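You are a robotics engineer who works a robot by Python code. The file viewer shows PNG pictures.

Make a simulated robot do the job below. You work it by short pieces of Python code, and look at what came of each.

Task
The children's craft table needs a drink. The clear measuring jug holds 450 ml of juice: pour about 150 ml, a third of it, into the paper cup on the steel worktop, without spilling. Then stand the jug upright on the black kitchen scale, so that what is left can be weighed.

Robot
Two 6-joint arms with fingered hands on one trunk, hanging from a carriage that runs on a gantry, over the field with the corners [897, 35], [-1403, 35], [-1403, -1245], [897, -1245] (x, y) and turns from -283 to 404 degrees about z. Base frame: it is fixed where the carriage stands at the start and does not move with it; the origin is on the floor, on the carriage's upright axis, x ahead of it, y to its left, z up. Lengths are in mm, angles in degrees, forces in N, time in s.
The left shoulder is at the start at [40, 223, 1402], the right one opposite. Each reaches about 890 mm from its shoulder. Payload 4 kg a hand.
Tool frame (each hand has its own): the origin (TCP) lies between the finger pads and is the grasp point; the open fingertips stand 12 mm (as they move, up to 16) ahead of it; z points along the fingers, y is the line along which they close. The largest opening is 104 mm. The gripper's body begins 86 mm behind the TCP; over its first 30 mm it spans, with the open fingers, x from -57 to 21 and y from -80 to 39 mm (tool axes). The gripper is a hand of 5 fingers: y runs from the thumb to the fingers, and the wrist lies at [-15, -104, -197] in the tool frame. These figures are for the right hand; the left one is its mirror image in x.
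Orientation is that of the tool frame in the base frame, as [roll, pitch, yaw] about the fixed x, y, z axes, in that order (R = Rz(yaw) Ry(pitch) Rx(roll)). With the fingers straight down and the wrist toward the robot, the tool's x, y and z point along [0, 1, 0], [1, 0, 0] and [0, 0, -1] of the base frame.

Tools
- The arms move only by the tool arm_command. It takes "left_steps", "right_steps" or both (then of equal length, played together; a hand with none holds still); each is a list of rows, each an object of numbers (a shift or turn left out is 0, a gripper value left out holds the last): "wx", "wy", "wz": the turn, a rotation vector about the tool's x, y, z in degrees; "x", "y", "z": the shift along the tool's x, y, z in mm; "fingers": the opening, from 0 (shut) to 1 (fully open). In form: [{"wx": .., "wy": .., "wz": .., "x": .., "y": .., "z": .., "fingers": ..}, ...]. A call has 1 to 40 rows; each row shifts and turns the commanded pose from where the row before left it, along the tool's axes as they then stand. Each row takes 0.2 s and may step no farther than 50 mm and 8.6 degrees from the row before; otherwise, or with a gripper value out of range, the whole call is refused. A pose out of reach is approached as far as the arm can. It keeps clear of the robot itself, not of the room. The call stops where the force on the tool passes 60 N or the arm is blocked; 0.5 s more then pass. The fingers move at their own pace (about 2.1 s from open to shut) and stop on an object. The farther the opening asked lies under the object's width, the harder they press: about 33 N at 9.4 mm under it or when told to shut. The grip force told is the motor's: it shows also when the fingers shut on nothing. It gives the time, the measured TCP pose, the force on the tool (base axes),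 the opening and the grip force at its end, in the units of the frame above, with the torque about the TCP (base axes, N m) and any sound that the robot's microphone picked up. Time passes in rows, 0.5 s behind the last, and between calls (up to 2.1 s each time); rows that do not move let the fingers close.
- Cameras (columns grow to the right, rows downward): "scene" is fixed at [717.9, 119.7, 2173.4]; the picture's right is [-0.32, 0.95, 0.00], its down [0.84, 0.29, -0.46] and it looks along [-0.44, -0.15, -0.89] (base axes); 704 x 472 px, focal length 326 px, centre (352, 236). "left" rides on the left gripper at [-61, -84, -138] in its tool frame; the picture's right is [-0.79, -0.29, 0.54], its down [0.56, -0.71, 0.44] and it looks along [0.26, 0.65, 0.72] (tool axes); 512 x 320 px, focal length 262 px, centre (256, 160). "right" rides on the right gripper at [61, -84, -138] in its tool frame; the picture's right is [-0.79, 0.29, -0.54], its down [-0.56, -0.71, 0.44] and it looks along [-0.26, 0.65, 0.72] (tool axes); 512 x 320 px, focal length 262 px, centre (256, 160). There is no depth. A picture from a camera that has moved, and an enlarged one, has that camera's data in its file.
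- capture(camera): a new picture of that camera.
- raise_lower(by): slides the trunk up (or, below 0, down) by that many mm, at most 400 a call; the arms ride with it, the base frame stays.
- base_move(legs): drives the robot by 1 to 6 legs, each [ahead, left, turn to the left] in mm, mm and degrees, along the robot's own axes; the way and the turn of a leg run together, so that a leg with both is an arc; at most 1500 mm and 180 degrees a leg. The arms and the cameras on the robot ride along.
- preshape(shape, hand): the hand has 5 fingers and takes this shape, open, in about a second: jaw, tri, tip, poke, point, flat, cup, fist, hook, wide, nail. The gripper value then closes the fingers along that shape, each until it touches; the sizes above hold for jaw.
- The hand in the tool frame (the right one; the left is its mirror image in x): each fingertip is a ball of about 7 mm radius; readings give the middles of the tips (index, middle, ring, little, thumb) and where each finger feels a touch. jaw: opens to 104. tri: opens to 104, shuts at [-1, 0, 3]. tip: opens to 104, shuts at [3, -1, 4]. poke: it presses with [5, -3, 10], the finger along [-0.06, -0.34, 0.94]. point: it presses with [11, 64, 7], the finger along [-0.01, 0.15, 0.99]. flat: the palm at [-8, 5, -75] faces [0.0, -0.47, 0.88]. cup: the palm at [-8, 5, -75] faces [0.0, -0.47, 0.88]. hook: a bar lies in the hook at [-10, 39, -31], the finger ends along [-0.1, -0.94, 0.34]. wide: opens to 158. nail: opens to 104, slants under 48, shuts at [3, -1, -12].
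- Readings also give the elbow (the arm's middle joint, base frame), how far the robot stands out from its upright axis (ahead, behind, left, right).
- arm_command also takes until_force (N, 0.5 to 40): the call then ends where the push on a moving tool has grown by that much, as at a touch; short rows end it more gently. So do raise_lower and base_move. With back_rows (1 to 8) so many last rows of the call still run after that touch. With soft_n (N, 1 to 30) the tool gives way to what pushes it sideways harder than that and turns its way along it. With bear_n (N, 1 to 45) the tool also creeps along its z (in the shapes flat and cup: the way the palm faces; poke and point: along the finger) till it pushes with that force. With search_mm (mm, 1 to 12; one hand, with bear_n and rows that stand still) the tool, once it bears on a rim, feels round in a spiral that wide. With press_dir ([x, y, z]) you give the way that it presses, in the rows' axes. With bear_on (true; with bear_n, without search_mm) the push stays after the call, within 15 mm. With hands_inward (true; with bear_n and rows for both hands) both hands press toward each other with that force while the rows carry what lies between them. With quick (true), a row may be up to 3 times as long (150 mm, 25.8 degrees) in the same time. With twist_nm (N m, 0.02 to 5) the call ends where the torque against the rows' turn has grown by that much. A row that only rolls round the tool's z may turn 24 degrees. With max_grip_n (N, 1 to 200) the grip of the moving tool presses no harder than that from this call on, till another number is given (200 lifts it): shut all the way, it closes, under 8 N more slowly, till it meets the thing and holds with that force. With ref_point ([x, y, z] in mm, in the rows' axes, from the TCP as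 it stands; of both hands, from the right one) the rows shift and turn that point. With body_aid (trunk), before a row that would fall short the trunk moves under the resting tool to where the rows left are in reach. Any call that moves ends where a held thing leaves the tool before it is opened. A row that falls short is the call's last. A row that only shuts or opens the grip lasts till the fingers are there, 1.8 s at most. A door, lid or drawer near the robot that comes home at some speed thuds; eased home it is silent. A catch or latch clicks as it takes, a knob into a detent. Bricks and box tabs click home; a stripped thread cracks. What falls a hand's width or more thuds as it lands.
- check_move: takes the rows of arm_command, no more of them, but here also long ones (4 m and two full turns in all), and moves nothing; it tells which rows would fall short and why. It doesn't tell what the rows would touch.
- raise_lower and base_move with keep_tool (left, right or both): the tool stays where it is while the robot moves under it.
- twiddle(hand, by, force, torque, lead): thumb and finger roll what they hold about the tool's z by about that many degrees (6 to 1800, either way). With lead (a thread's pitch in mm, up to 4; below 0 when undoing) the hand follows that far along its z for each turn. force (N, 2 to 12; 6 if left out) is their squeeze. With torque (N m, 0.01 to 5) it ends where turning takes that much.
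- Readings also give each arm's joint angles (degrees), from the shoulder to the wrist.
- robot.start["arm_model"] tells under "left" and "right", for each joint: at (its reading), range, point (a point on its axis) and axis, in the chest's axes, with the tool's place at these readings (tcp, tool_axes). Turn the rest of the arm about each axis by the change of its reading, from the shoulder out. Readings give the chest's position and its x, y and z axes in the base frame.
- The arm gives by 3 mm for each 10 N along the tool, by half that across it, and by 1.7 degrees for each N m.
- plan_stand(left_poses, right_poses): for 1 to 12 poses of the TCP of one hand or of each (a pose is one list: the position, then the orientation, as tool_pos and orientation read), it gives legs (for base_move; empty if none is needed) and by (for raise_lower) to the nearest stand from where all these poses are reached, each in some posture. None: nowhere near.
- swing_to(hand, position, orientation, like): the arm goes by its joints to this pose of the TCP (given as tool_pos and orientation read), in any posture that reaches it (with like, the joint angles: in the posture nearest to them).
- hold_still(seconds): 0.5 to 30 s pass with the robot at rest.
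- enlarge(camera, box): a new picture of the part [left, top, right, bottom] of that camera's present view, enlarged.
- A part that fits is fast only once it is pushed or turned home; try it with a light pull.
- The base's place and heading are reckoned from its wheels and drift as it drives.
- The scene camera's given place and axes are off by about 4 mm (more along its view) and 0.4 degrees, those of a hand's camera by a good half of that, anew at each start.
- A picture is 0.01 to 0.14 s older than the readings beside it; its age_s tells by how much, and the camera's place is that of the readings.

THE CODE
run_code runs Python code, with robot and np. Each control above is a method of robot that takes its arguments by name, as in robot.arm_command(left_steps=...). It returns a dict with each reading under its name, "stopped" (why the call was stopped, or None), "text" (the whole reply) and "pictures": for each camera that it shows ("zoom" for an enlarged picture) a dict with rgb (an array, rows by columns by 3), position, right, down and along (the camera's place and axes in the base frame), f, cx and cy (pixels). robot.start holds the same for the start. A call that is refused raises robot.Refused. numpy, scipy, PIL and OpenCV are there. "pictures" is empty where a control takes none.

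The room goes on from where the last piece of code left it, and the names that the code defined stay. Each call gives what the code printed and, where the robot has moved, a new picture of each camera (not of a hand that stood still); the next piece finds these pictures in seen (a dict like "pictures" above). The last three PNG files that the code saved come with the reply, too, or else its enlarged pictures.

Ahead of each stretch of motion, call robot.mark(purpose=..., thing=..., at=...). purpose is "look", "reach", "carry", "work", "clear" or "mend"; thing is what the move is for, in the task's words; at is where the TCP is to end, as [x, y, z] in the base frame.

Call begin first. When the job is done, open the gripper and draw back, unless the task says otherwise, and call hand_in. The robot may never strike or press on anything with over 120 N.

Request:
begin()

```text
The code runs in /workdir/runs/start0.
clock: 0.0
left_tool_pos: [592.4, 424.8, 1247.1]
left_orientation: [-180.0, 0.0, 90.0]
left_ft_force: [-0.7, 0.5, 0.4]
left_moment: [0.01, 0.01, 0.08]
left_grip_width: 103.6
left_grip_force: 0.1
left_shape: jaw
left_fingertips: [[-11.5, 58.5, 3.0], [10.2, 59.3, 4.0], [30.9, 59.3, 0.1], [54.8, 54.6, -17.7], [-0.4, -59.2, 2.4]]
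left_joint angles: [45.4, 28.1, 0.0, 98.7, 29.0, -106.0, 4.3]
left_elbow: [277.9, 381.9, 1208.6]
right_tool_pos: [487.4, -385.6, 1247.6]
right_orientation: [179.9, 0.0, 90.1]
right_ft_force: [-0.4, -0.6, 0.0]
right_moment: [0.01, 0.03, 0.03]
right_grip_width: 103.7
right_grip_force: 0.1
right_shape: jaw
right_fingertips: [[10.7, 57.9, 2.5], [-9.6, 59.0, 4.9], [-30.9, 59.0, -0.4], [-54.9, 54.6, -18.4], [0.1, -59.0, 2.6]]
right_joint angles: [-13.4, 116.9, 0.0, 129.7, 64.5, -39.0, 64.9]
right_elbow: [105.7, -530.8, 1546.6]
trunk travel left (down, up): [-575.0, 225.0]
robot x, y, heading: [2.2, -2.2, -0.0]
stands out: [668.0, 94.0, 487.0, 611.0]
chest position: [-0.4, -0.7, 1402.8]
chest axes: [[1.0, 0.0, 0.0], [0.0, 1.0, 0.0], [0.0, 0.0, 1.0]]
at 0 s; pictures: scene, right, left
```

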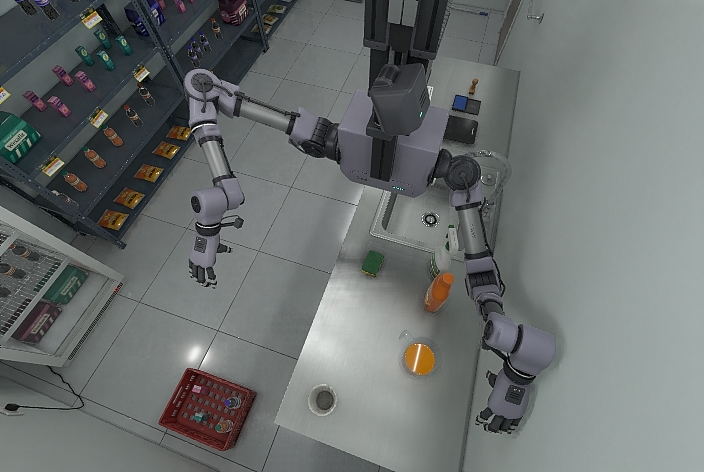

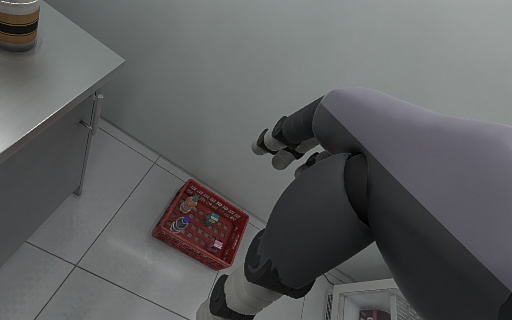

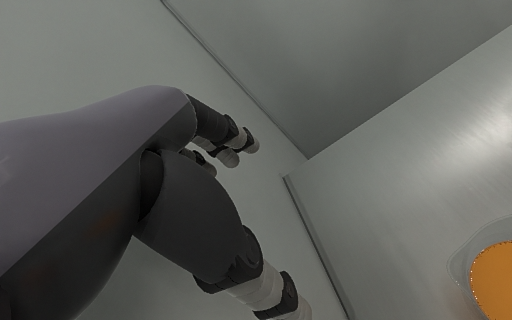

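```python
import json
print({k:(v if k not in('pictures',) else None) for k,v in robot.start.items() if k!='text'})
for c,p in robot.start['pictures'].items():
    print(c,{k:v for k,v in p.items() if k!='rgb'})
from PIL import Image
def save(p,name): Image.fromarray(p['rgb']).save(name)
z1=robot.enlarge(camera='scene',box=[380,310,460,390])['pictures']['zoom'];save(z1,'z1.png')
z2=robot.enlarge(camera='scene',box=[282,360,362,440])['pictures']['zoom'];save(z2,'z2.png')
z3=robot.enlarge(camera='scene',box=[410,60,520,170])['pictures']['zoom'];save(z3,'z3.png')
print({k:v for k,v in z1.items() if k!='rgb'},z1['rgb'].shape)
```

```text
{'stopped': None, 'clock': 0.0, 'left_tool_pos': [592.4, 424.8, 1247.1], 'left_orientation': [-180.0, 0.0, 90.0], 'left_ft_force': [-0.7, 0.5, 0.4], 'left_moment': [0.01, 0.01, 0.08], 'left_grip_width': 103.6, 'left_grip_force': 0.1, 'left_shape': 'jaw', 'left_fingertips': [[-11.5, 58.5, 3.0], [10.2, 59.3, 4.0], [30.9, 59.3, 0.1], [54.8, 54.6, -17.7], [-0.4, -59.2, 2.4]], 'left_joint angles': [45.4, 28.1, 0.0, 98.7, 29.0, -106.0, 4.3], 'left_elbow': [277.9, 381.9, 1208.6], 'right_tool_pos': [487.4, -385.6, 1247.6], 'right_orientation': [179.9, 0.0, 90.1], 'right_ft_force': [-0.4, -0.6, 0.0], 'right_moment': [0.01, 0.03, 0.03], 'right_grip_width': 103.7, 'right_grip_force': 0.1, 'right_shape': 'jaw', 'right_fingertips': [[10.7, 57.9, 2.5], [-9.6, 59.0, 4.9], [-30.9, 59.0, -0.4], [-54.9, 54.6, -18.4], [0.1, -59.0, 2.6]], 'right_joint angles': [-13.4, 116.9, 0.0, 129.7, 64.5, -39.0, 64.9], 'right_elbow': [105.7, -530.8, 1546.6], 'trunk travel left (down, up)': [-575.0, 225.0], 'robot x, y, heading': [2.2, -2.2, -0.0], 'stands out': [668.0, 94.0, 487.0, 611.0], 'chest position': [-0.4, -0.7, 1402.8], 'chest axes': [[1.0, 0.0, 0.0], [0.0, 1.0, 0.0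], [0.0, 0.0, 1.0]], 'pictures': None, 'arm_model': {'left': {'at': [45.39, 28.13, 0.0, 98.71, 29.03, -106.04, 4.26], 'range': [[-66.0, 170.0], [-23.0, 147.0], [0.0, 0.0], [2.0, 144.0], [-164.0, 164.0], [-115.0, 115.0], [-172.0, 172.0]], 'point': [[40.0, 152.4, 0.0], [40.0, 223.0, 0.0], [104.8, 271.7, -63.9], [277.3, 385.2, -191.6], [358.5, 392.3, -128.0], [488.1, 439.7, 42.3], [521.2, 439.7, -1.6]], 'axis': [[0.0, -1.0, 0.0], [0.7022, 0.0, 0.7119], [0.0, 0.0, 0.0], [0.3356, -0.8819, -0.331], [-0.5991, 0.0714, -0.7975], [-0.0593, -0.9972, -0.0447], [-0.6019, 0.0, 0.7986]], 'slides': [False, False, False, False, False, False, False], 'tcp': [592.5, 424.7, -155.0], 'tool_axes': [[-0.0001, 1.0, 0.0], [1.0, 0.0001, 0.0001], [0.0001, 0.0, -1.0]]}, 'right': {'at': [-13.43, 116.91, 0.0, 129.72, 64.5, -38.99, 64.9], 'range': [[-66.0, 170.0], [-23.0, 147.0], [0.0, 0.0], [2.0, 144.0], [-164.0, 164.0], [-115.0, 115.0], [-172.0, 172.0]], 'point': [[40.0, -152.3, 0.0], [40.0, -223.0, 0.0], [50.9, -315.0, 45.5], [105.6, -529.8, 144.5], [194.2, -494.3, 104.8], [382.5, -401.1, 42.3], [415.6, -401.1, -1.7]], 'axis': [[0.0, -1.0, 0.0], [-0.9726, 0.0, 0.2323], [0.0, 0.0, 0.0], [0.2072, 0.4526, 0.8673], [0.6809, 0.5699, -0.46], [0.7232, -0.4242, 0.545], [0.6019, 0.0, -0.7986]], 'slides': [False, False, False, False, False, False, False], 'tcp': [486.9, -386.1, -155.0], 'tool_axes': [[0.0, 1.0, 0.0], [1.0, 0.0, 0.0], [0.0, 0.0, -1.0]]}}}
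scene {'position': array([ 717.9,  119.7, 2173.4]), 'right': array([-0.322 ,  0.9467,  0.    ]), 'down': array([ 0.8403,  0.2858, -0.4607]), 'along': array([-0.4362, -0.1484, -0.8875]), 'f': 325.9, 'cx': 352.0, 'cy': 236.0, 'age_s': 0.032}
right {'position': array([ 403.7, -325.2, 1386. ]), 'right': array([ 0.2892, -0.7882,  0.5433]), 'down': array([-0.7061, -0.5589, -0.435 ]), 'along': array([ 0.6465, -0.2579, -0.7181]), 'f': 261.7, 'cx': 256.0, 'cy': 160.0, 'age_s': 0.031}
left {'position': array([ 509.2,  362.3, 1384.9]), 'right': array([-0.2885, -0.7897, -0.5415]), 'down': array([-0.7058,  0.5575, -0.437 ]), 'along': array([ 0.6469,  0.2561, -0.7183]), 'f': 261.7, 'cx': 256.0, 'cy': 160.0, 'age_s': 0.055}
{'position': array([ 717.9,  119.7, 2173.4]), 'right': array([-0.322 ,  0.9467,  0.    ]), 'down': array([ 0.8403,  0.2858, -0.4607]), 'along': array([-0.4362, -0.1484, -0.8875]), 'f': 1922.6, 'cx': -49.2, 'cy': -436.6, 'age_s': 0.032} (472, 704, 3)
at 0 s; pictures: z1.png, z2.png, z3.png
```

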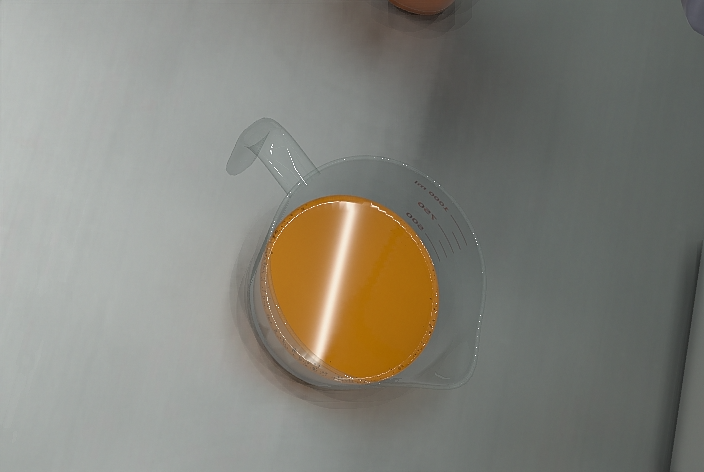

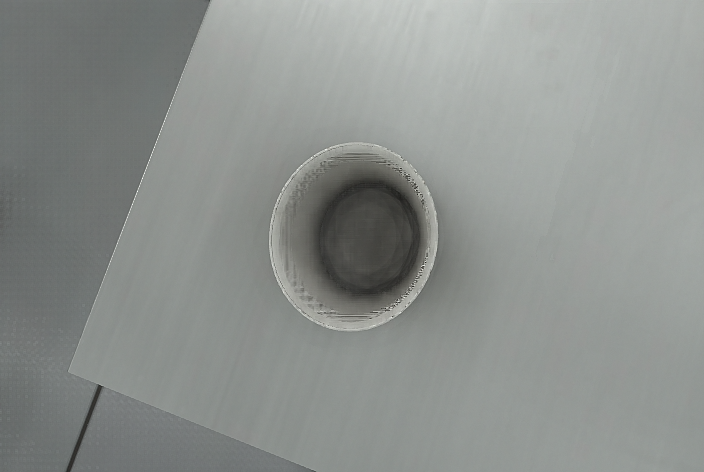

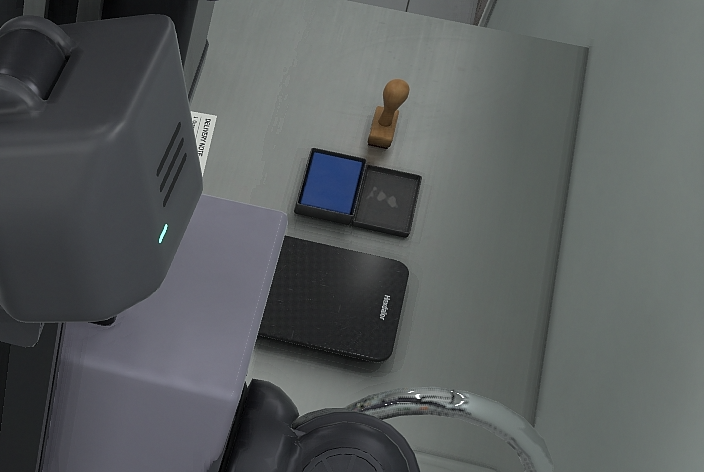

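```python
z4=robot.enlarge(camera='scene',box=[330,140,540,330])['pictures']['zoom'];save(z4,'z4.png')
z5=robot.enlarge(camera='right',box=[0,0,150,100])['pictures']['zoom'];save(z5,'z5.png')
z6=robot.enlarge(camera='left',box=[362,200,512,320])['pictures']['zoom'];save(z6,'z6.png')
S0=robot.start['pictures']
```

```text
at 0 s; pictures: z4.png, z5.png, z6.png
```

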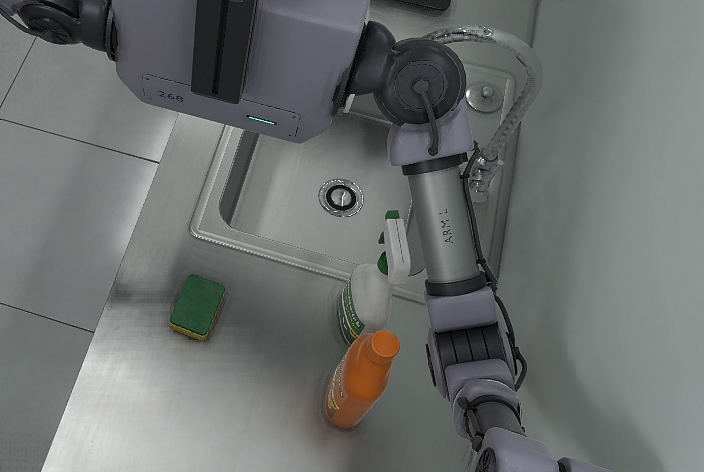

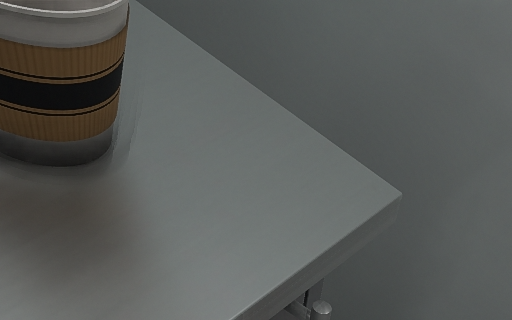

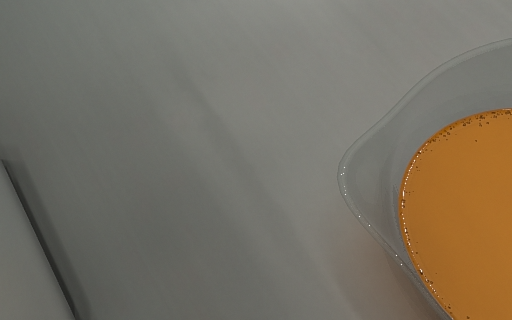

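```python
def ray(p,u,v):
    d=np.array(p['along'])+np.array(p['right'])*(u-p['cx'])/p['f']+np.array(p['down'])*(v-p['cy'])/p['f']
    return np.array(p['position'],float),d/np.linalg.norm(d)
def tri(*rs):
    A=np.zeros((3,3));b=np.zeros(3)
    for o,d in rs:
        M=np.eye(3)-np.outer(d,d);A+=M;b+=M@o
    x=np.linalg.solve(A,b)
    return x.round(1),[round(float(np.linalg.norm(np.cross(x-o,d))),1) for o,d in rs]
def onz(p,u,v,z):
    o,d=ray(p,u,v);return (o+d*(z-o[2])/d[2]).round(1)
def proj(p,X):
    X=np.array(X,float)-p['position'];w=X@p['along']
    return np.stack([p['cx']+p['f']*(X@p['right'])/w,p['cy']+p['f']*(X@p['down'])/w],-1)
print('corner',tri(ray(z2,69,373),ray(z5,402,194)))
print('spout',tri(ray(z1,467,385),ray(z6,339,175)))
```

```text
corner (array([ 857.1, -116.8,  898.1]), [4.0, 4.0])
spout (array([ 549.1,  344.3, 1084.1]), [6.3, 6.3])
at 0 s; pictures: none, as the robot has not moved
```

```python
for z in (900,950,1000,1030,1060,1090):
    print(z,'spout s',onz(z1,467,385,z),'spout l',onz(z6,339,175,z),'handle',onz(z1,250,135,z),onz(z1,303,183,z))
def fitc(pts):
    pts=np.array(pts)[:,:2];A=np.c_[2*pts,np.ones(len(pts))];s=np.linalg.lstsq(A,(pts**2).sum(1),rcond=None)[0]
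    r=np.sqrt(s[2]+s[0]**2+s[1]**2);return s[:2].round(1),round(r,1),np.abs(np.linalg.norm(pts-s[:2],axis=1)-r).max().round(1)
rim=[(320,170),(370,155),(420,168),(460,205),(480,250),(290,192),(270,225),(260,275),(270,325),(300,362),(340,380)]
juice=[(345,200),(390,210),(425,245),(438,295),(425,345),(390,377),(350,381),(305,360),(275,315),(266,270),(280,225),(310,205)]
for z in (960,1000,1030,1060,1090):
    print(z,'rim',fitc([onz(z1,u,v,z) for u,v in rim]),'juice',fitc([onz(z1,u,v,z) for u,v in juice]))
cuprim=[(358,142),(405,160),(432,200),(437,245),(420,292),(385,323),(350,331),(305,315),(277,280),(270,235),(285,187),(320,153)]
for z in (980,1000,1020,1040):
    print(z,'cup',fitc([onz(z2,u,v,z) for u,v in cuprim]))
print('cup bottom',fitc([onz(z2,u,v,905) for u,v in [(371,181),(419,235),(368,296),(319,240),(335,198),(405,197),(404,280),(332,281)]]))
print('scale',[onz(z3,u,v,920) for u,v in [(287,237),(410,262),(390,363),(259,339)]])
print('edge',[onz(S0['scene'],u,v,900) for u,v in [(275,423),(362,195),(520,70),(435,57),(463,470)]])
print('bottle',onz(z4,345,408,900),'spray',onz(z4,357,325,900),'sponge',onz(z4,197,310,920))
```

```text
900 spout s [525.8 387.3 900. ] spout l [566.1 326.4 900. ] handle [424. 224. 900.] [442.1 263.7 900. ]
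950 spout s [533.4 376.8 950. ] spout l [560.2 330.1 950. ] handle [435.5 219.9 950. ] [452.9 258.  950. ]
1000 spout s [ 540.9  366.3 1000. ] spout l [ 554.3  333.8 1000. ] handle [ 447.   215.8 1000. ] [ 463.8  252.4 1000. ]
1030 spout s [ 545.4  360.  1030. ] spout l [ 550.8  336.  1030. ] handle [ 454.   213.3 1030. ] [ 470.2  249.  1030. ]
1060 spout s [ 550.   353.7 1060. ] spout l [ 547.3  338.2 1060. ] handle [ 460.9  210.9 1060. ] [ 476.7  245.6 1060. ]
1090 spout s [ 554.5  347.4 1090. ] spout l [ 543.8  340.4 1090. ] handle [ 467.8  208.4 1090. ] [ 483.2  242.2 1090. ]
960 rim (array([492. , 309.7]), np.float64(67.5), np.float64(3.1)) juice (array([503.9, 299. ]), np.float64(51.4), np.float64(2.1))
1000 rim (array([499.4, 303.5]), np.float64(65.3), np.float64(3.1)) juice (array([510.9, 293.2]), np.float64(49.7), np.float64(2.0))
1030 rim (array([505. , 298.7]), np.float64(63.6), np.float64(3.0)) juice (array([516.2, 288.7]), np.float64(48.4), np.float64(1.9))
1060 rim (array([510.6, 294. ]), np.float64(61.9), np.float64(2.9)) juice (array([521.5, 284.2]), np.float64(47.2), np.float64(1.9))
1090 rim (array([516.1, 289.3]), np.float64(60.2), np.float64(2.8)) juice (array([526.8, 279.8]), np.float64(45.9), np.float64(1.8))
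980 cup (array([734.5,  22.7]), np.float64(46.6), np.float64(0.5))
1000 cup (array([734.3,  24.4]), np.float64(45.8), np.float64(0.5))
1020 cup (array([734.,  26.]), np.float64(45.0), np.float64(0.5))
1040 cup (array([733.7,  27.6]), np.float64(44.2), np.float64(0.5))
cup bottom (array([734.3,  25.7]), np.float64(30.0), np.float64(0.6))
scale [array([-758.6,  172.1,  920. ]), array([-764.8,  324.4,  920. ]), array([-591.8,  327.1,  920. ]), array([-579.3,  172.9,  920. ])]
edge [array([ 852.8, -110.3,  900. ]), array([-129.1, -118.7,  900. ]), array([-1291.6,   498.2,   900. ]), array([-1248.5,    -9.3,   900. ]), array([778. , 516.1, 900. ])]
bottle [278.6 306.6 900. ] spray [132.8 295.2 900. ] sponge [201.6  34.3 920. ]
at 0 s; pictures: none, as the robot has not moved
```

```python
z7=robot.enlarge(camera='scene',box=[392,324,446,380])['pictures']['zoom']
def big(p,name,box=None,s=2,gain=None):
    a=p['rgb']
    im=Image.fromarray(a)
    if box: im=im.crop(box)
    im=im.resize((im.width*s,im.height*s),Image.LANCZOS)
    if gain:
        from PIL import ImageOps
        im=ImageOps.autocontrast(im,cutoff=gain)
    im.save(name)
big(z1,'b1.png',box=(200,90,520,420),s=3,gain=0.5)
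big(z6,'b2.png',box=(300,0,512,320),s=3,gain=0.5)
```

```text
at 0 s; pictures: b1.png, b2.png
```

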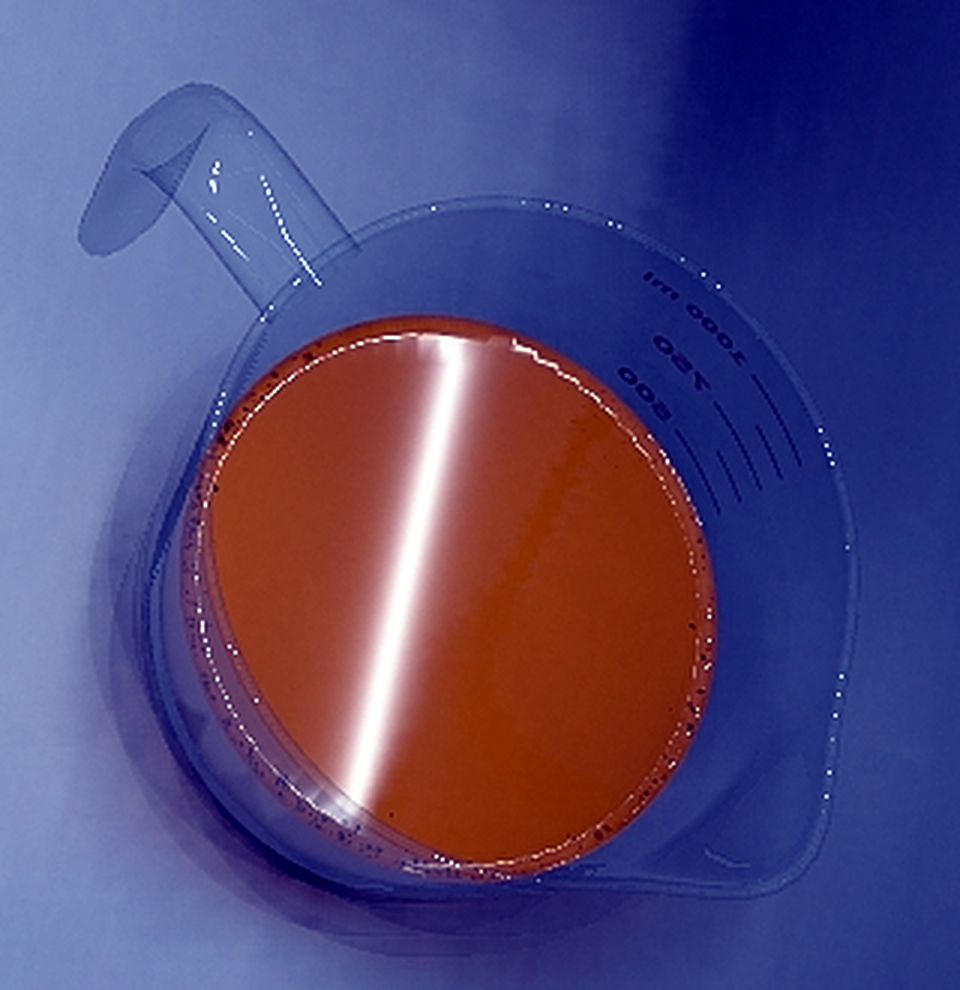

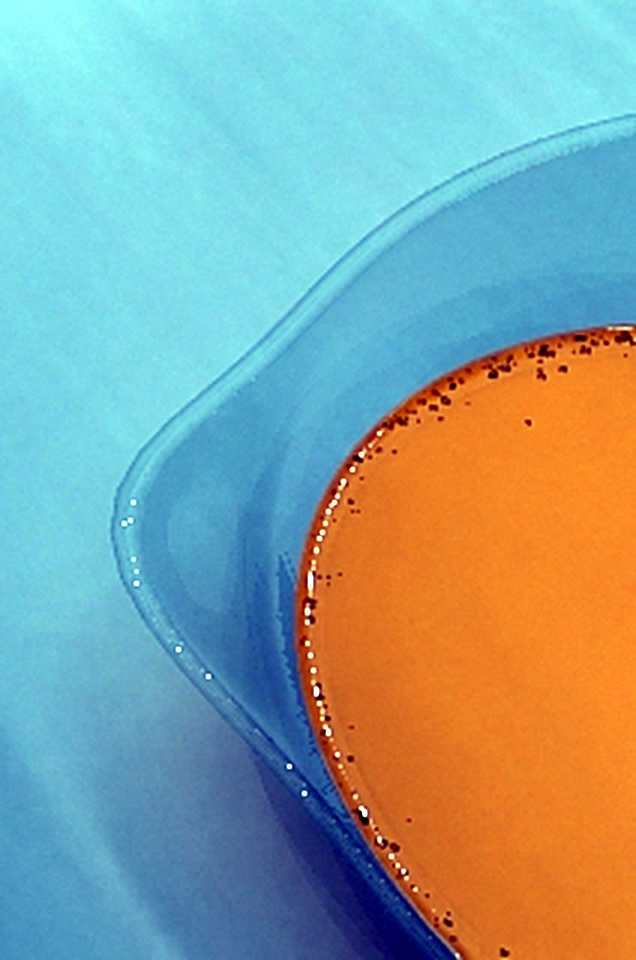

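```python
R0=S0['right'];L0=S0['left'];SC=S0['scene']
print('far wall',[onz(R0,u,v,0) for u,v in [(104,121),(160,156),(262,222)]],[onz(SC,u,v,0) for u,v in [(0,362),(100,410),(220,462)]])
print('back wall',onz(L0,283,176,900),onz(L0,345,320,900),onz(L0,510,27,900))
print('shelf',[onz(SC,u,v,0) for u,v in [(122,247),(267,50),(122,285),(65,365)]])
# cup from right camera
def onplane(p,u,v,P,n):
    o,d=ray(p,u,v);return (o+d*((np.array(P)-o)@n)/(d@n)).round(1)
from PIL import ImageDraw
def circ(c,r,z,n=90): 
    t=np.linspace(0,2*np.pi,n);return np.c_[c[0]+r*np.cos(t),c[1]+r*np.sin(t),np.full(n,z)]
def overlay(p,curves,name,s=2,box=None,ac=None):
    im=Image.fromarray(p['rgb'])
    if ac is not None:
        a=np.asarray(im).astype(float);lo,hi=np.percentile(a,[ac,100-ac]);im=Image.fromarray(np.clip((a-lo)/(hi-lo)*255,0,255).astype('uint8'))
    im=im.resize((im.width*s,im.height*s),Image.LANCZOS);d=ImageDraw.Draw(im)
    cols=['red','lime','cyan','yellow','magenta','blue','white']
    for i,c in enumerate(curves):
        q=(proj(p,c)+0.0)*s
        for x,y in q: d.ellipse([x-1,y-1,x+1,y+1],fill=cols[i%7])
    if box: im=im.crop([b*s for b in box])
    im.save(name)
overlay(z5,[circ((734,26),30,900),circ((734,26),45.5,1010),circ((734,26),44.5,1035)],'o1.png')
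z8=robot.enlarge(camera='right',box=[0,0,90,60])['pictures']['zoom']
print('bottle top',[onz(z4,384,345,z) for z in (1100,1130,1160,1190)])
print('spray top',[onz(z4,398,262,z) for z in (1100,1130,1160,1190)])
print('tap',[onz(z4,480,32,z) for z in (1100,1150,1200,1250)],onz(z4,482,180,900))
```

```text
far wall [array([1238.8,   79.9,    0. ]), array([1242.5, -264.7,    0. ]), array([ 1236.4, -1025.1,     0. ])] [array([ 1200.2, -2043.1,     0. ]), array([ 1219.2, -1275.9,     0. ]), array([1216.6, -481.1,    0. ])]
back wall [856.7 488.7 900. ] [557.8 498.4 900. ] [853.5 -14.4 900. ]
shelf [array([  283.3, -1822.2,     0. ]), array([-2176.6, -1823.6,     0. ]), array([  530.2, -1637.5,     0. ]), array([ 1083.5, -1645.6,     0. ])]
bottle top [array([ 241.9,  309.6, 1100. ]), array([ 255.3,  304.3, 1130. ]), array([ 268.6,  299. , 1160. ]), array([ 281.9,  293.7, 1190. ])]
spray top [array([ 107.7,  304.2, 1100. ]), array([ 124.8,  299. , 1130. ]), array([ 141.8,  293.9, 1160. ]), array([ 158.9,  288.7, 1190. ])]
tap [array([-374.3,  356. , 1100. ]), array([-323.5,  345. , 1150. ]), array([-272.6,  334. , 1200. ]), array([-221.7,  323. , 1250. ])] [-222.2  453.8  900. ]
at 0 s; pictures: o1.png
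```

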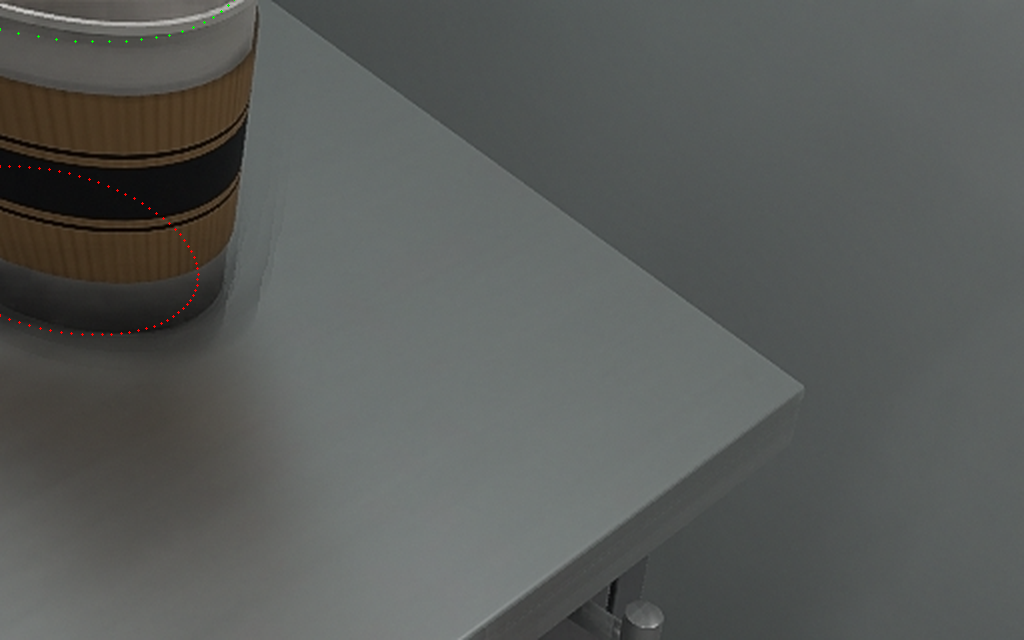

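```python
from scipy.spatial.transform import Rotation as Rot, Slerp
from scipy.optimize import least_squares
AM=robot.start['arm_model']
def fk(side,q):
    m=AM[side];R=np.eye(3);t=np.zeros(3);pts=[]
    for i in range(7):
        p=np.array(m['point'][i]);pts.append(R@p+t)
        a=np.array(m['axis'][i])
        if np.linalg.norm(a)<.5: continue
        Ri=Rot.from_rotvec(a/np.linalg.norm(a)*np.radians(q[i]-m['at'][i])).as_matrix()
        t=R@(p-Ri@p)+t;R=R@Ri
    return R@np.array(m['tcp'])+t,R@np.array(m['tool_axes']).T,np.array(pts)
def Rz(a): return Rot.from_euler('z',a,degrees=True).as_matrix()
IDX=[0,1,3,4,5,6]
def ik(side,P,R,stand,q0):
    # stand = x,y,heading,chest z
    Rc=Rz(stand[2]);c=np.array([stand[0],stand[1],stand[3]])
    Pl=Rc.T@(np.array(P)-c);Rl=Rc.T@R
    rg=np.array(AM[side]['range'])[IDX]
    def f(x):
        q=np.zeros(7);q[IDX]=x;p,r,_=fk(side,q)
        return np.r_[p-Pl,200*Rot.from_matrix(r@Rl.T).as_rotvec()]
    x0=np.clip(np.array(q0)[IDX],rg[:,0]+.1,rg[:,1]-.1)
    s=least_squares(f,x0,bounds=(rg[:,0],rg[:,1]),max_nfev=60)
    q=np.zeros(7);q[IDX]=s.x
    pts=fk(side,q)[2]@Rc.T+c
    return q,np.linalg.norm(s.fun),pts
def Rside(az,pitch=0):
    z=np.array([np.cos(np.radians(az)),np.sin(np.radians(az)),0]);x=np.array([0,0,1.]);y=np.cross(z,x)
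    return np.c_[x,y,z]@Rot.from_euler('y',-pitch,degrees=True).as_matrix()
np.set_printoptions(suppress=True,precision=1,linewidth=160)
# jug fit from scene + left cameras
import cv2
def orange(p):
    a=p['rgb'].astype(int);return ((a[...,0]-a[...,2])>70)&(a[...,0]>120)
m=orange(z6).astype('uint8');cs,_=cv2.findContours(m,cv2.RETR_EXTERNAL,cv2.CHAIN_APPROX_NONE);c=max(cs,key=len)[:,0]
c6=c[(c[:,0]<509)&(c[:,1]<317)]+.5
for z in (950,960,970,980): print(z,fitc([onz(z6,u,v,z) for u,v in c6]),fitc([onz(z1,u,v,z) for u,v in juice]))
rim1=[(200+u/3,90+v/3) for u,v in [(355,237),(430,203),(500,195),(600,213),(700,265),(780,345),(835,445),(270,310),(230,370),(205,450),(197,540),(215,650),(265,745),(345,820)]]
rim6=[(300+u/3,v/3) for u,v in [(634,114),(560,130),(480,163),(410,205),(365,245)]]
for z in (1020,1040,1050,1060,1080): print(z,fitc([onz(z1,u,v,z) for u,v in rim1]),'spout',onz(z1,200+805/3,90+878/3,z),onz(z6,300+112/3,530/3,z))
base1=[(200+u/3,90+v/3) for u,v in [(175,500),(150,570),(148,650),(175,745),(235,825),(310,875),(390,897)]]
print('base',fitc([onz(z1,u,v,900) for u,v in base1]))
```

```text
950 (array([504.9, 275.5]), np.float64(54.8), np.float64(0.3)) (array([502.1, 300.5]), np.float64(51.8), np.float64(2.1))
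960 (array([505. , 277.5]), np.float64(53.5), np.float64(0.3)) (array([503.9, 299. ]), np.float64(51.4), np.float64(2.1))
970 (array([505.1, 279.4]), np.float64(52.3), np.float64(0.3)) (array([505.6, 297.6]), np.float64(50.9), np.float64(2.1))
980 (array([505.2, 281.4]), np.float64(51.0), np.float64(0.2)) (array([507.4, 296.1]), np.float64(50.5), np.float64(2.1))
1020 (array([501.4, 301.3]), np.float64(63.1), np.float64(0.9)) spout [ 542.5  362.6 1020. ] [ 551.7  336.2 1020. ]
1040 (array([505.2, 298.2]), np.float64(62.0), np.float64(0.9)) spout [ 545.6  358.4 1040. ] [ 549.4  337.6 1040. ]
1050 (array([507.1, 296.6]), np.float64(61.5), np.float64(0.9)) spout [ 547.1  356.3 1050. ] [ 548.2  338.3 1050. ]
1060 (array([508.9, 295. ]), np.float64(60.9), np.float64(0.9)) spout [ 548.6  354.2 1060. ] [ 547.1  339.  1060. ]
1080 (array([512.7, 291.9]), np.float64(59.8), np.float64(0.8)) spout [ 551.6  349.9 1080. ] [ 544.7  340.5 1080. ]
base (array([506.7, 296.3]), np.float64(49.8), np.float64(0.2))
at 0 s; pictures: none, as the robot has not moved
```

```python
def pose(r,side):
    return np.array(r[side+'_tool_pos']),Rot.from_euler('xyz',r[side+'_orientation'],degrees=True).as_matrix()
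def tips(r,side):
    P,R=pose(r,side);return np.array(r[side+'_fingertips'])@R.T+P
za=robot.enlarge(camera='scene',box=[170,235,250,295])['pictures']['zoom']
zb=robot.enlarge(camera='scene',box=[460,365,550,440])['pictures']['zoom']
overlay(za,[t[None] for t in tips(robot.start,'right')],'o1.png')
overlay(zb,[t[None] for t in tips(robot.start,'left')],'o2.png')
print(proj(za,tips(robot.start,'right'))*2,proj(zb,tips(robot.start,'left'))*2,za['f'],zb['f'])
```

```text
[[ 763.2  760.4]
 [ 670.8  737.3]
 [ 561.1  693.7]
 [ 422.1  601. ]
 [1012.3  216.2]] [[294.1 683. ]
 [402.2 727.9]
 [515.7 768.1]
 [680.4 793.1]
 [438.4  92.9]] 2563.4 2050.8
at 0 s; pictures: o1.png, o2.png
```

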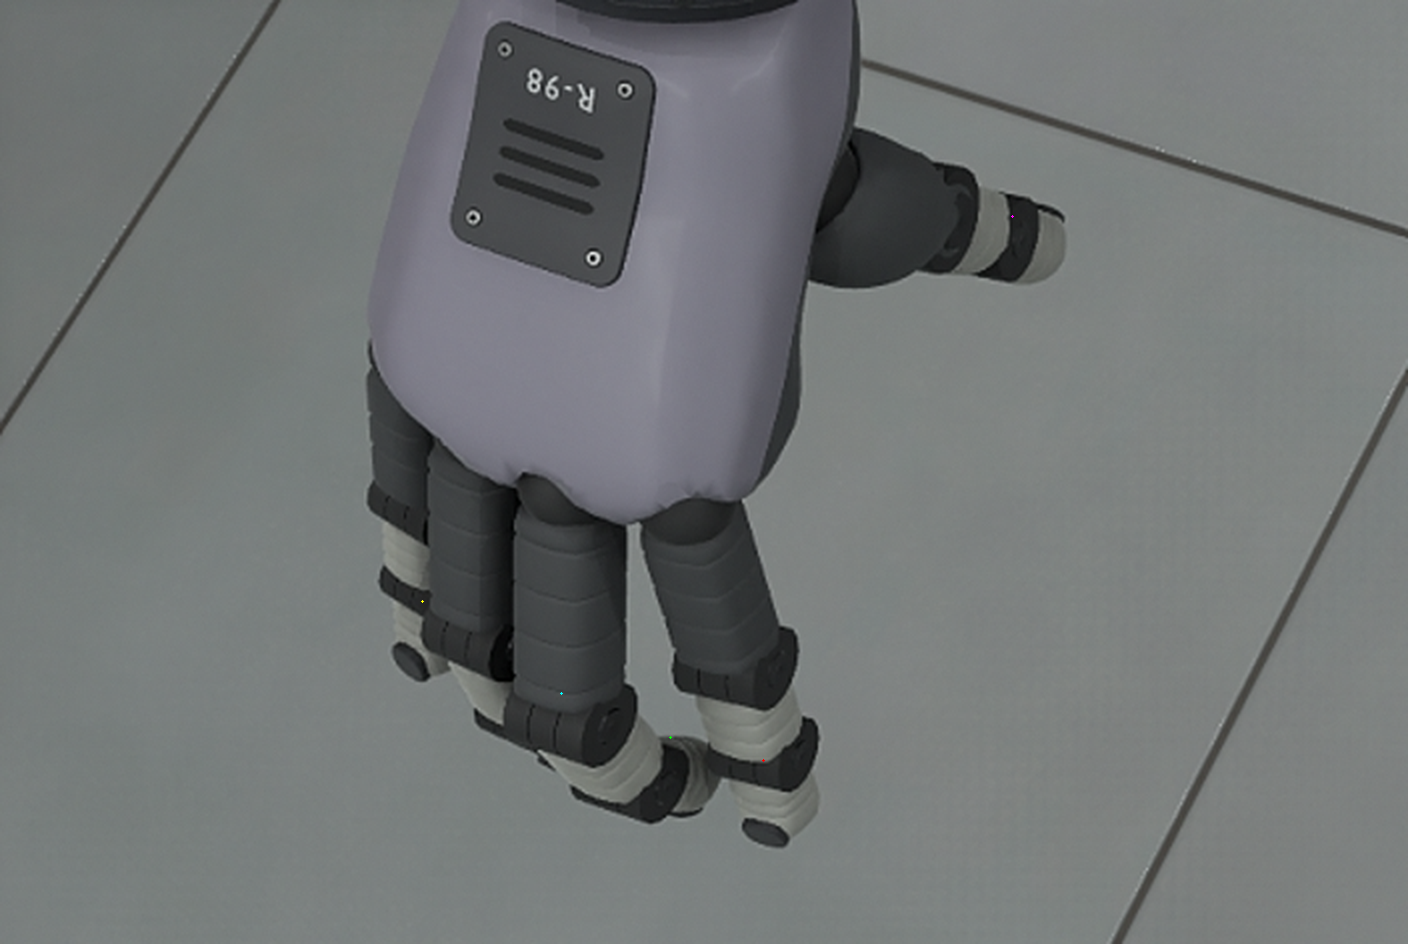

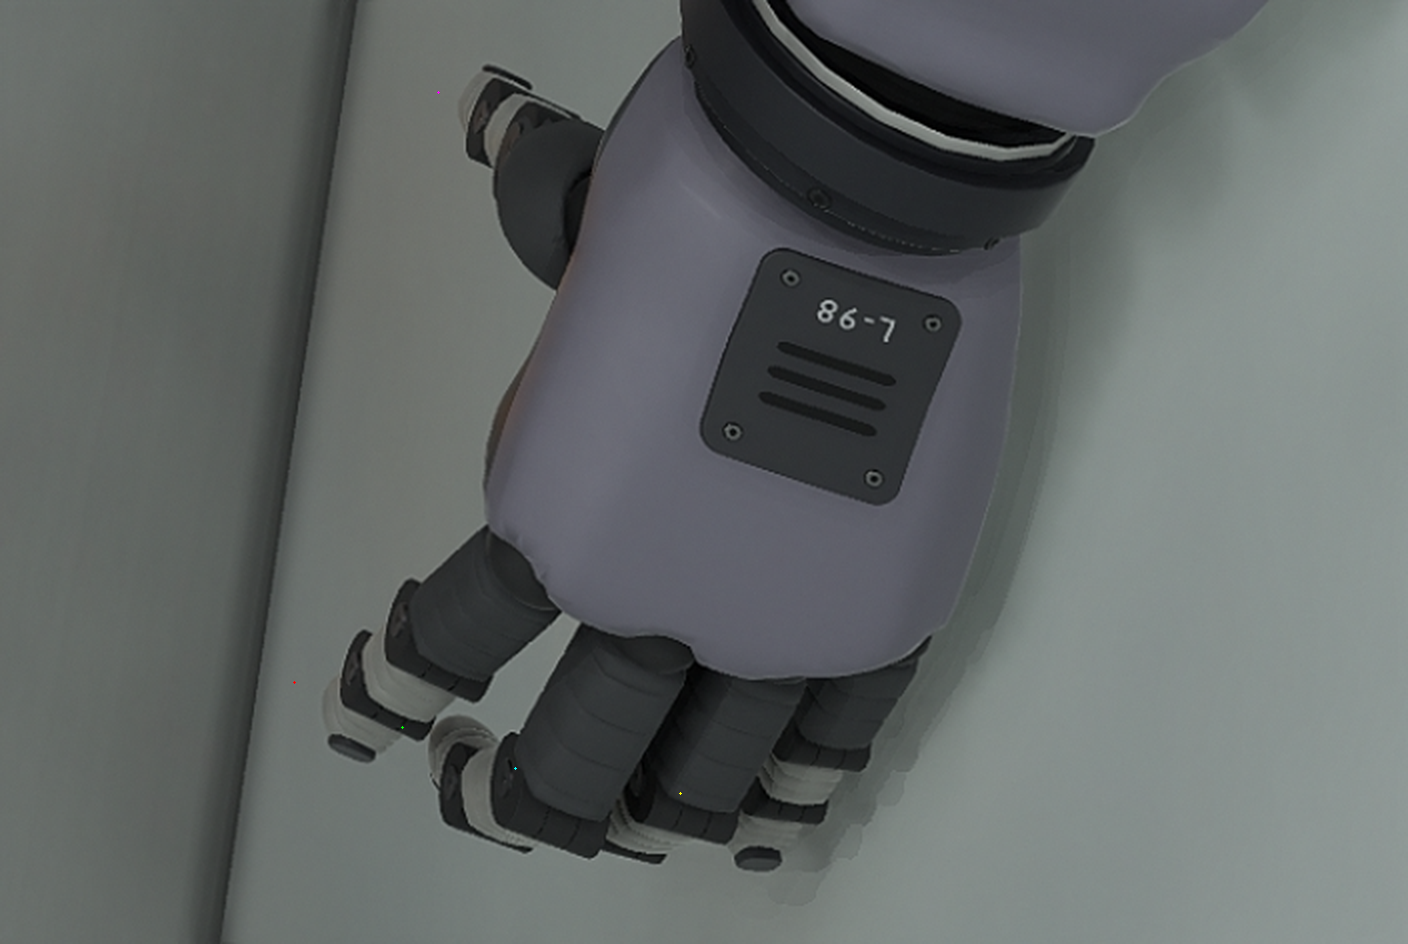

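```python
TR=tips(robot.start,'right');TL=tips(robot.start,'left')
obs=[(za,TR[0],(778,803)),(za,TR[1],(682,775)),(za,TR[3],(425,643)),(za,TR[4],(1030,245)),
     (zb,TL[0],(360,715)),(zb,TL[1],(466,753)),(zb,TL[3],(757,828)),(zb,TL[4],(495,105))]
def corr(p,x):
    R=Rot.from_rotvec(np.radians(x[:3])).as_matrix();q=dict(p)
    for k in('right','down','along'): q[k]=R@np.array(p[k])
    q['position']=np.array(p['position'])+x[3:6];return q
def res(x):
    r=[]
    for p,X,uv in obs: r+=list((proj(corr(p,x),X)-np.array(uv)/2)/p['f']*1000/1.5)
    r+=list(x[:3]/0.5)+list(x[3:]/4)
    r+=list((onz(corr(z2,x),69,373,900)-onz(z5,402,194,900))[:2]/6) if False else []
    return np.array(r)
s=least_squares(res,np.zeros(6));XC=s.x;print(XC.round(2).tolist(),s.fun)
C=lambda p:corr(p,XC)
print('corner',tri(ray(C(z2),69,373),ray(z5,402,194)))
print('spout',tri(ray(C(z1),200+805/3,90+878/3),ray(z6,300+112/3,530/3)))
for z in (1030,1040,1050,1060): print(z,fitc([onz(C(z1),u,v,z) for u,v in rim1]),'spout',onz(C(z1),200+805/3,90+878/3,z),onz(z6,300+112/3,530/3,z))
print('base',fitc([onz(C(z1),u,v,900) for u,v in base1]))
print('cup',fitc([onz(C(z2),u,v,1017) for u,v in cuprim]))
print('edge',[onz(C(SC),u,v,900) for u,v in [(275,423),(362,195),(520,70),(435,57),(463,470)]])
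print('scale',[onz(C(z3),u,v,920) for u,v in [(287,237),(410,262),(390,363),(259,339)]])
for z in (1020,1040): print('handle',[onz(C(z1),200+u/3,90+v/3,z) for u,v in [(355,250),(265,315),(235,105),(160,185),(195,85)]])
print('handle low',[onz(C(z1),200+95/3,90+245/3,z) for z in (920,940,960)])
```

```text
[-0.45, 0.11, -0.37, -1.92, -2.46, -8.29] [-0.1 -0.4  0.3  0.3  1.  -0.2 -0.7  0.5 -0.3 -0.5  0.4  0.6 -0.7 -1.   0.3  0.9 -0.9  0.2 -0.7 -0.5 -0.6 -2.1]
corner (array([ 847.6, -124.1,  910.6]), [1.2, 1.2])
spout (array([ 547.4,  340.2, 1064.7]), [1.3, 1.3])
1030 (array([502.1, 288.3]), np.float64(62.0), np.float64(0.9)) spout [ 543.   348.2 1030. ] [ 550.6  336.9 1030. ]
1040 (array([504. , 286.8]), np.float64(61.4), np.float64(0.9)) spout [ 544.5  346.1 1040. ] [ 549.4  337.6 1040. ]
1050 (array([505.9, 285.3]), np.float64(60.9), np.float64(0.9)) spout [ 546.1  344.1 1050. ] [ 548.2  338.3 1050. ]
1060 (array([507.8, 283.8]), np.float64(60.4), np.float64(0.8)) spout [ 547.6  342.1 1060. ] [ 547.1  339.  1060. ]
base (array([505.1, 283.9]), np.float64(49.4), np.float64(0.2))
cup (array([729.3,  14.8]), np.float64(44.8), np.float64(0.5))
edge [array([ 846.4, -122.3,  900. ]), array([-131.7, -124.8,  900. ]), array([-1281.5,   496.3,   900. ]), array([-1247.9,    -8.8,   900. ]), array([775.7, 499.8, 900. ])]
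scale [array([-755.4,  169.1,  920. ]), array([-759.3,  320.4,  920. ]), array([-586.9,  322. ,  920. ]), array([-576.6,  168.7,  920. ])]
handle [array([ 458.7,  246.4, 1020. ]), array([ 475.9,  232.9, 1020. ]), array([ 439.4,  218. , 1020. ]), array([ 458.7,  207.9, 1020. ]), array([ 438.2,  209.7, 1020. ])]
handle [array([ 463.2,  244.1, 1040. ]), array([ 480.1,  230.9, 1040. ]), array([ 444.3,  216.2, 1040. ]), array([ 463.2,  206.3, 1040. ]), array([ 443. ,  208.1, 1040. ])]
handle low [array([452.4, 205.9, 920. ]), array([456.6, 204.5, 940. ]), array([460.8, 203.1, 960. ])]
at 0 s; pictures: none, as the robot has not moved
```

```python
ZT=905.;JUG=np.array([505,283.]);SAZ=53.7;CUP=np.array([730,14.]);CUPZ=1022
DEL=26;GH=82
def ud(a): return np.array([np.cos(np.radians(a)),np.sin(np.radians(a)),0])
RG=Rside(SAZ+90+DEL);PG=np.r_[JUG,ZT+GH]+5*RG[:,2]
# jug frame (s,l,u) at its base
RJ0=np.c_[ud(SAZ),ud(SAZ+90),[0,0,1]];PJ0=np.r_[JUG,ZT]
Rjt=RJ0.T@RG;Pjt=RJ0.T@(PG-PJ0)
LIP=np.array([71,0,150.])
def pourpose(saz,th,lip):
    RJ=np.c_[ud(saz),ud(saz+90),[0,0,1]]@Rot.from_euler('y',th,degrees=True).as_matrix()
    PJ=np.array(lip)-RJ@LIP
    return PJ+RJ@Pjt,RJ@Rjt
def segd(a,b,p):
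    t=np.clip((p-a)@(b-a)/((b-a)@(b-a)),0,1);return np.linalg.norm(a+t*(b-a)-p)
rg=np.array(AM['right']['range'])
def margin(q): return np.minimum(q-rg[:,0],rg[:,1]-q)[IDX].min()
rng=np.random.default_rng(0)
def allik(P,R,stand,n=14,side='right'):
    out=[]
    for i in range(n):
        q0=rg[:,0]+rng.random(7)*(rg[:,1]-rg[:,0])
        q,e,pts=ik(side,P,R,stand,q0)
        if e<1 and not any(np.abs(q-o[0]).max()<2 for o in out): out.append((q,pts))
    return out
for stand in [(600,-330,90,1400),(620,-380,110,1350),(700,-380,120,1350),(500,-330,80,1350),(620,-420,110,1280)]:
    print(stand)
    for q,pts in allik(PG,RG,stand): print('  G',q,'elb',pts[3],'cupd',round(min(segd(pts[3],pts[5],c) for c in circ(CUP,45,CUPZ,24))))
    for saz in (10,35):
      for th in (0,70):
        P,R=pourpose(saz,th,np.r_[CUP,CUPZ+30]-18*ud(saz)+[0,0,(70-th)*1.2])
        for q,pts in allik(P,R,stand,8): print('    P',saz,th,q,'elb',pts[3],'wr',pts[5])
```

```text
(600, -330, 90, 1400)
  G [ 24.1 -17.3   0.   33.7 -62.8  38.8 127.5] elb [ 720.6 -128.2 1112.5] cupd 4
  G [ 20.7 -15.4   0.   61.3  85.3 -35.9 -12.1] elb [ 731.6 -144.7 1100.3] cupd 4
    P 35 0 [-47.  -20.1   0.  114.  -72.6  39.9 140.5] elb [ 704.6 -505.8 1157.7] wr [ 774.6 -221.6 1053. ]
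    P 35 0 [-49.4 -18.    0.  137.2  83.1 -37.2  -5.9] elb [ 717.  -518.9 1164. ] wr [ 774.6 -221.6 1053. ]
(620, -380, 110, 1350)
  G [ 14.9  -1.1   0.   81.9  73.  -23.5  17.2] elb [ 769.3 -157.8 1025.3] cupd 19
  G [ 17.2  -2.7   0.   57.9 -59.1  25.7 143.6] elb [ 756.1 -149.2 1030.5] cupd 15
    P 10 0 [ -47.6  -22.6    0.   127.5 -164.   -13.8 -120.6] elb [ 765.2 -512.6 1113.4] wr [ 671.4 -218.  1052.9]
    P 35 0 [ -49.8   12.     0.   130.9 -149.6  -10.2 -112.3] elb [ 964.1 -464.9 1109.6] wr [ 774.6 -221.6 1053. ]
    P 35 0 [-50.9 -21.3   0.  126.  -61.   23.3 134.7] elb [ 777.  -524.7 1124.3] wr [ 774.6 -221.6 1053. ]
    P 35 70 [ -55.8  -21.9    0.   132.8  -96.3   26.1 -122.3] elb [ 779.8 -542.1 1145.4] wr [ 754.2 -235.9 1099.4]
(700, -380, 120, 1350)
  G [ 13.7  -1.3   0.   82.7  62.  -14.1  27.5] elb [ 810.8 -141.7 1023. ] cupd 20
  G [ 15.8  -3.    0.   61.6 -45.4  16.8 131.2] elb [ 796.2 -136.8 1027.6] cupd 16
    P 35 0 [-52.5  -9.2   0.  139.9 155.6  -3.2 -71.2] elb [ 951.2 -478.9 1119.5] wr [ 774.6 -221.6 1053. ]
(500, -330, 80, 1350)
    P 35 0 [-39.7   4.1   0.  121.6 -73.9  32.8 164.7] elb [ 716.9 -526.7 1066.7] wr [ 774.6 -221.6 1053. ]
    P 35 70 [-43.1   9.4   0.  131.2 -97.7  35.7 -99.8] elb [ 745.7 -545.9 1081.6] wr [ 754.1 -235.9 1099.4]
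(620, -420, 110, 1280)
  G [ 21.2  -1.5   0.   84.1  56.  -27.   35.6] elb [ 754.9 -165.7  970.4] cupd 51
  G [ 23.    0.8   0.   60.8 -75.1  23.9 164.5] elb [ 764.9 -151.8  975.2] cupd 48
at 0 s; pictures: none, as the robot has not moved
```

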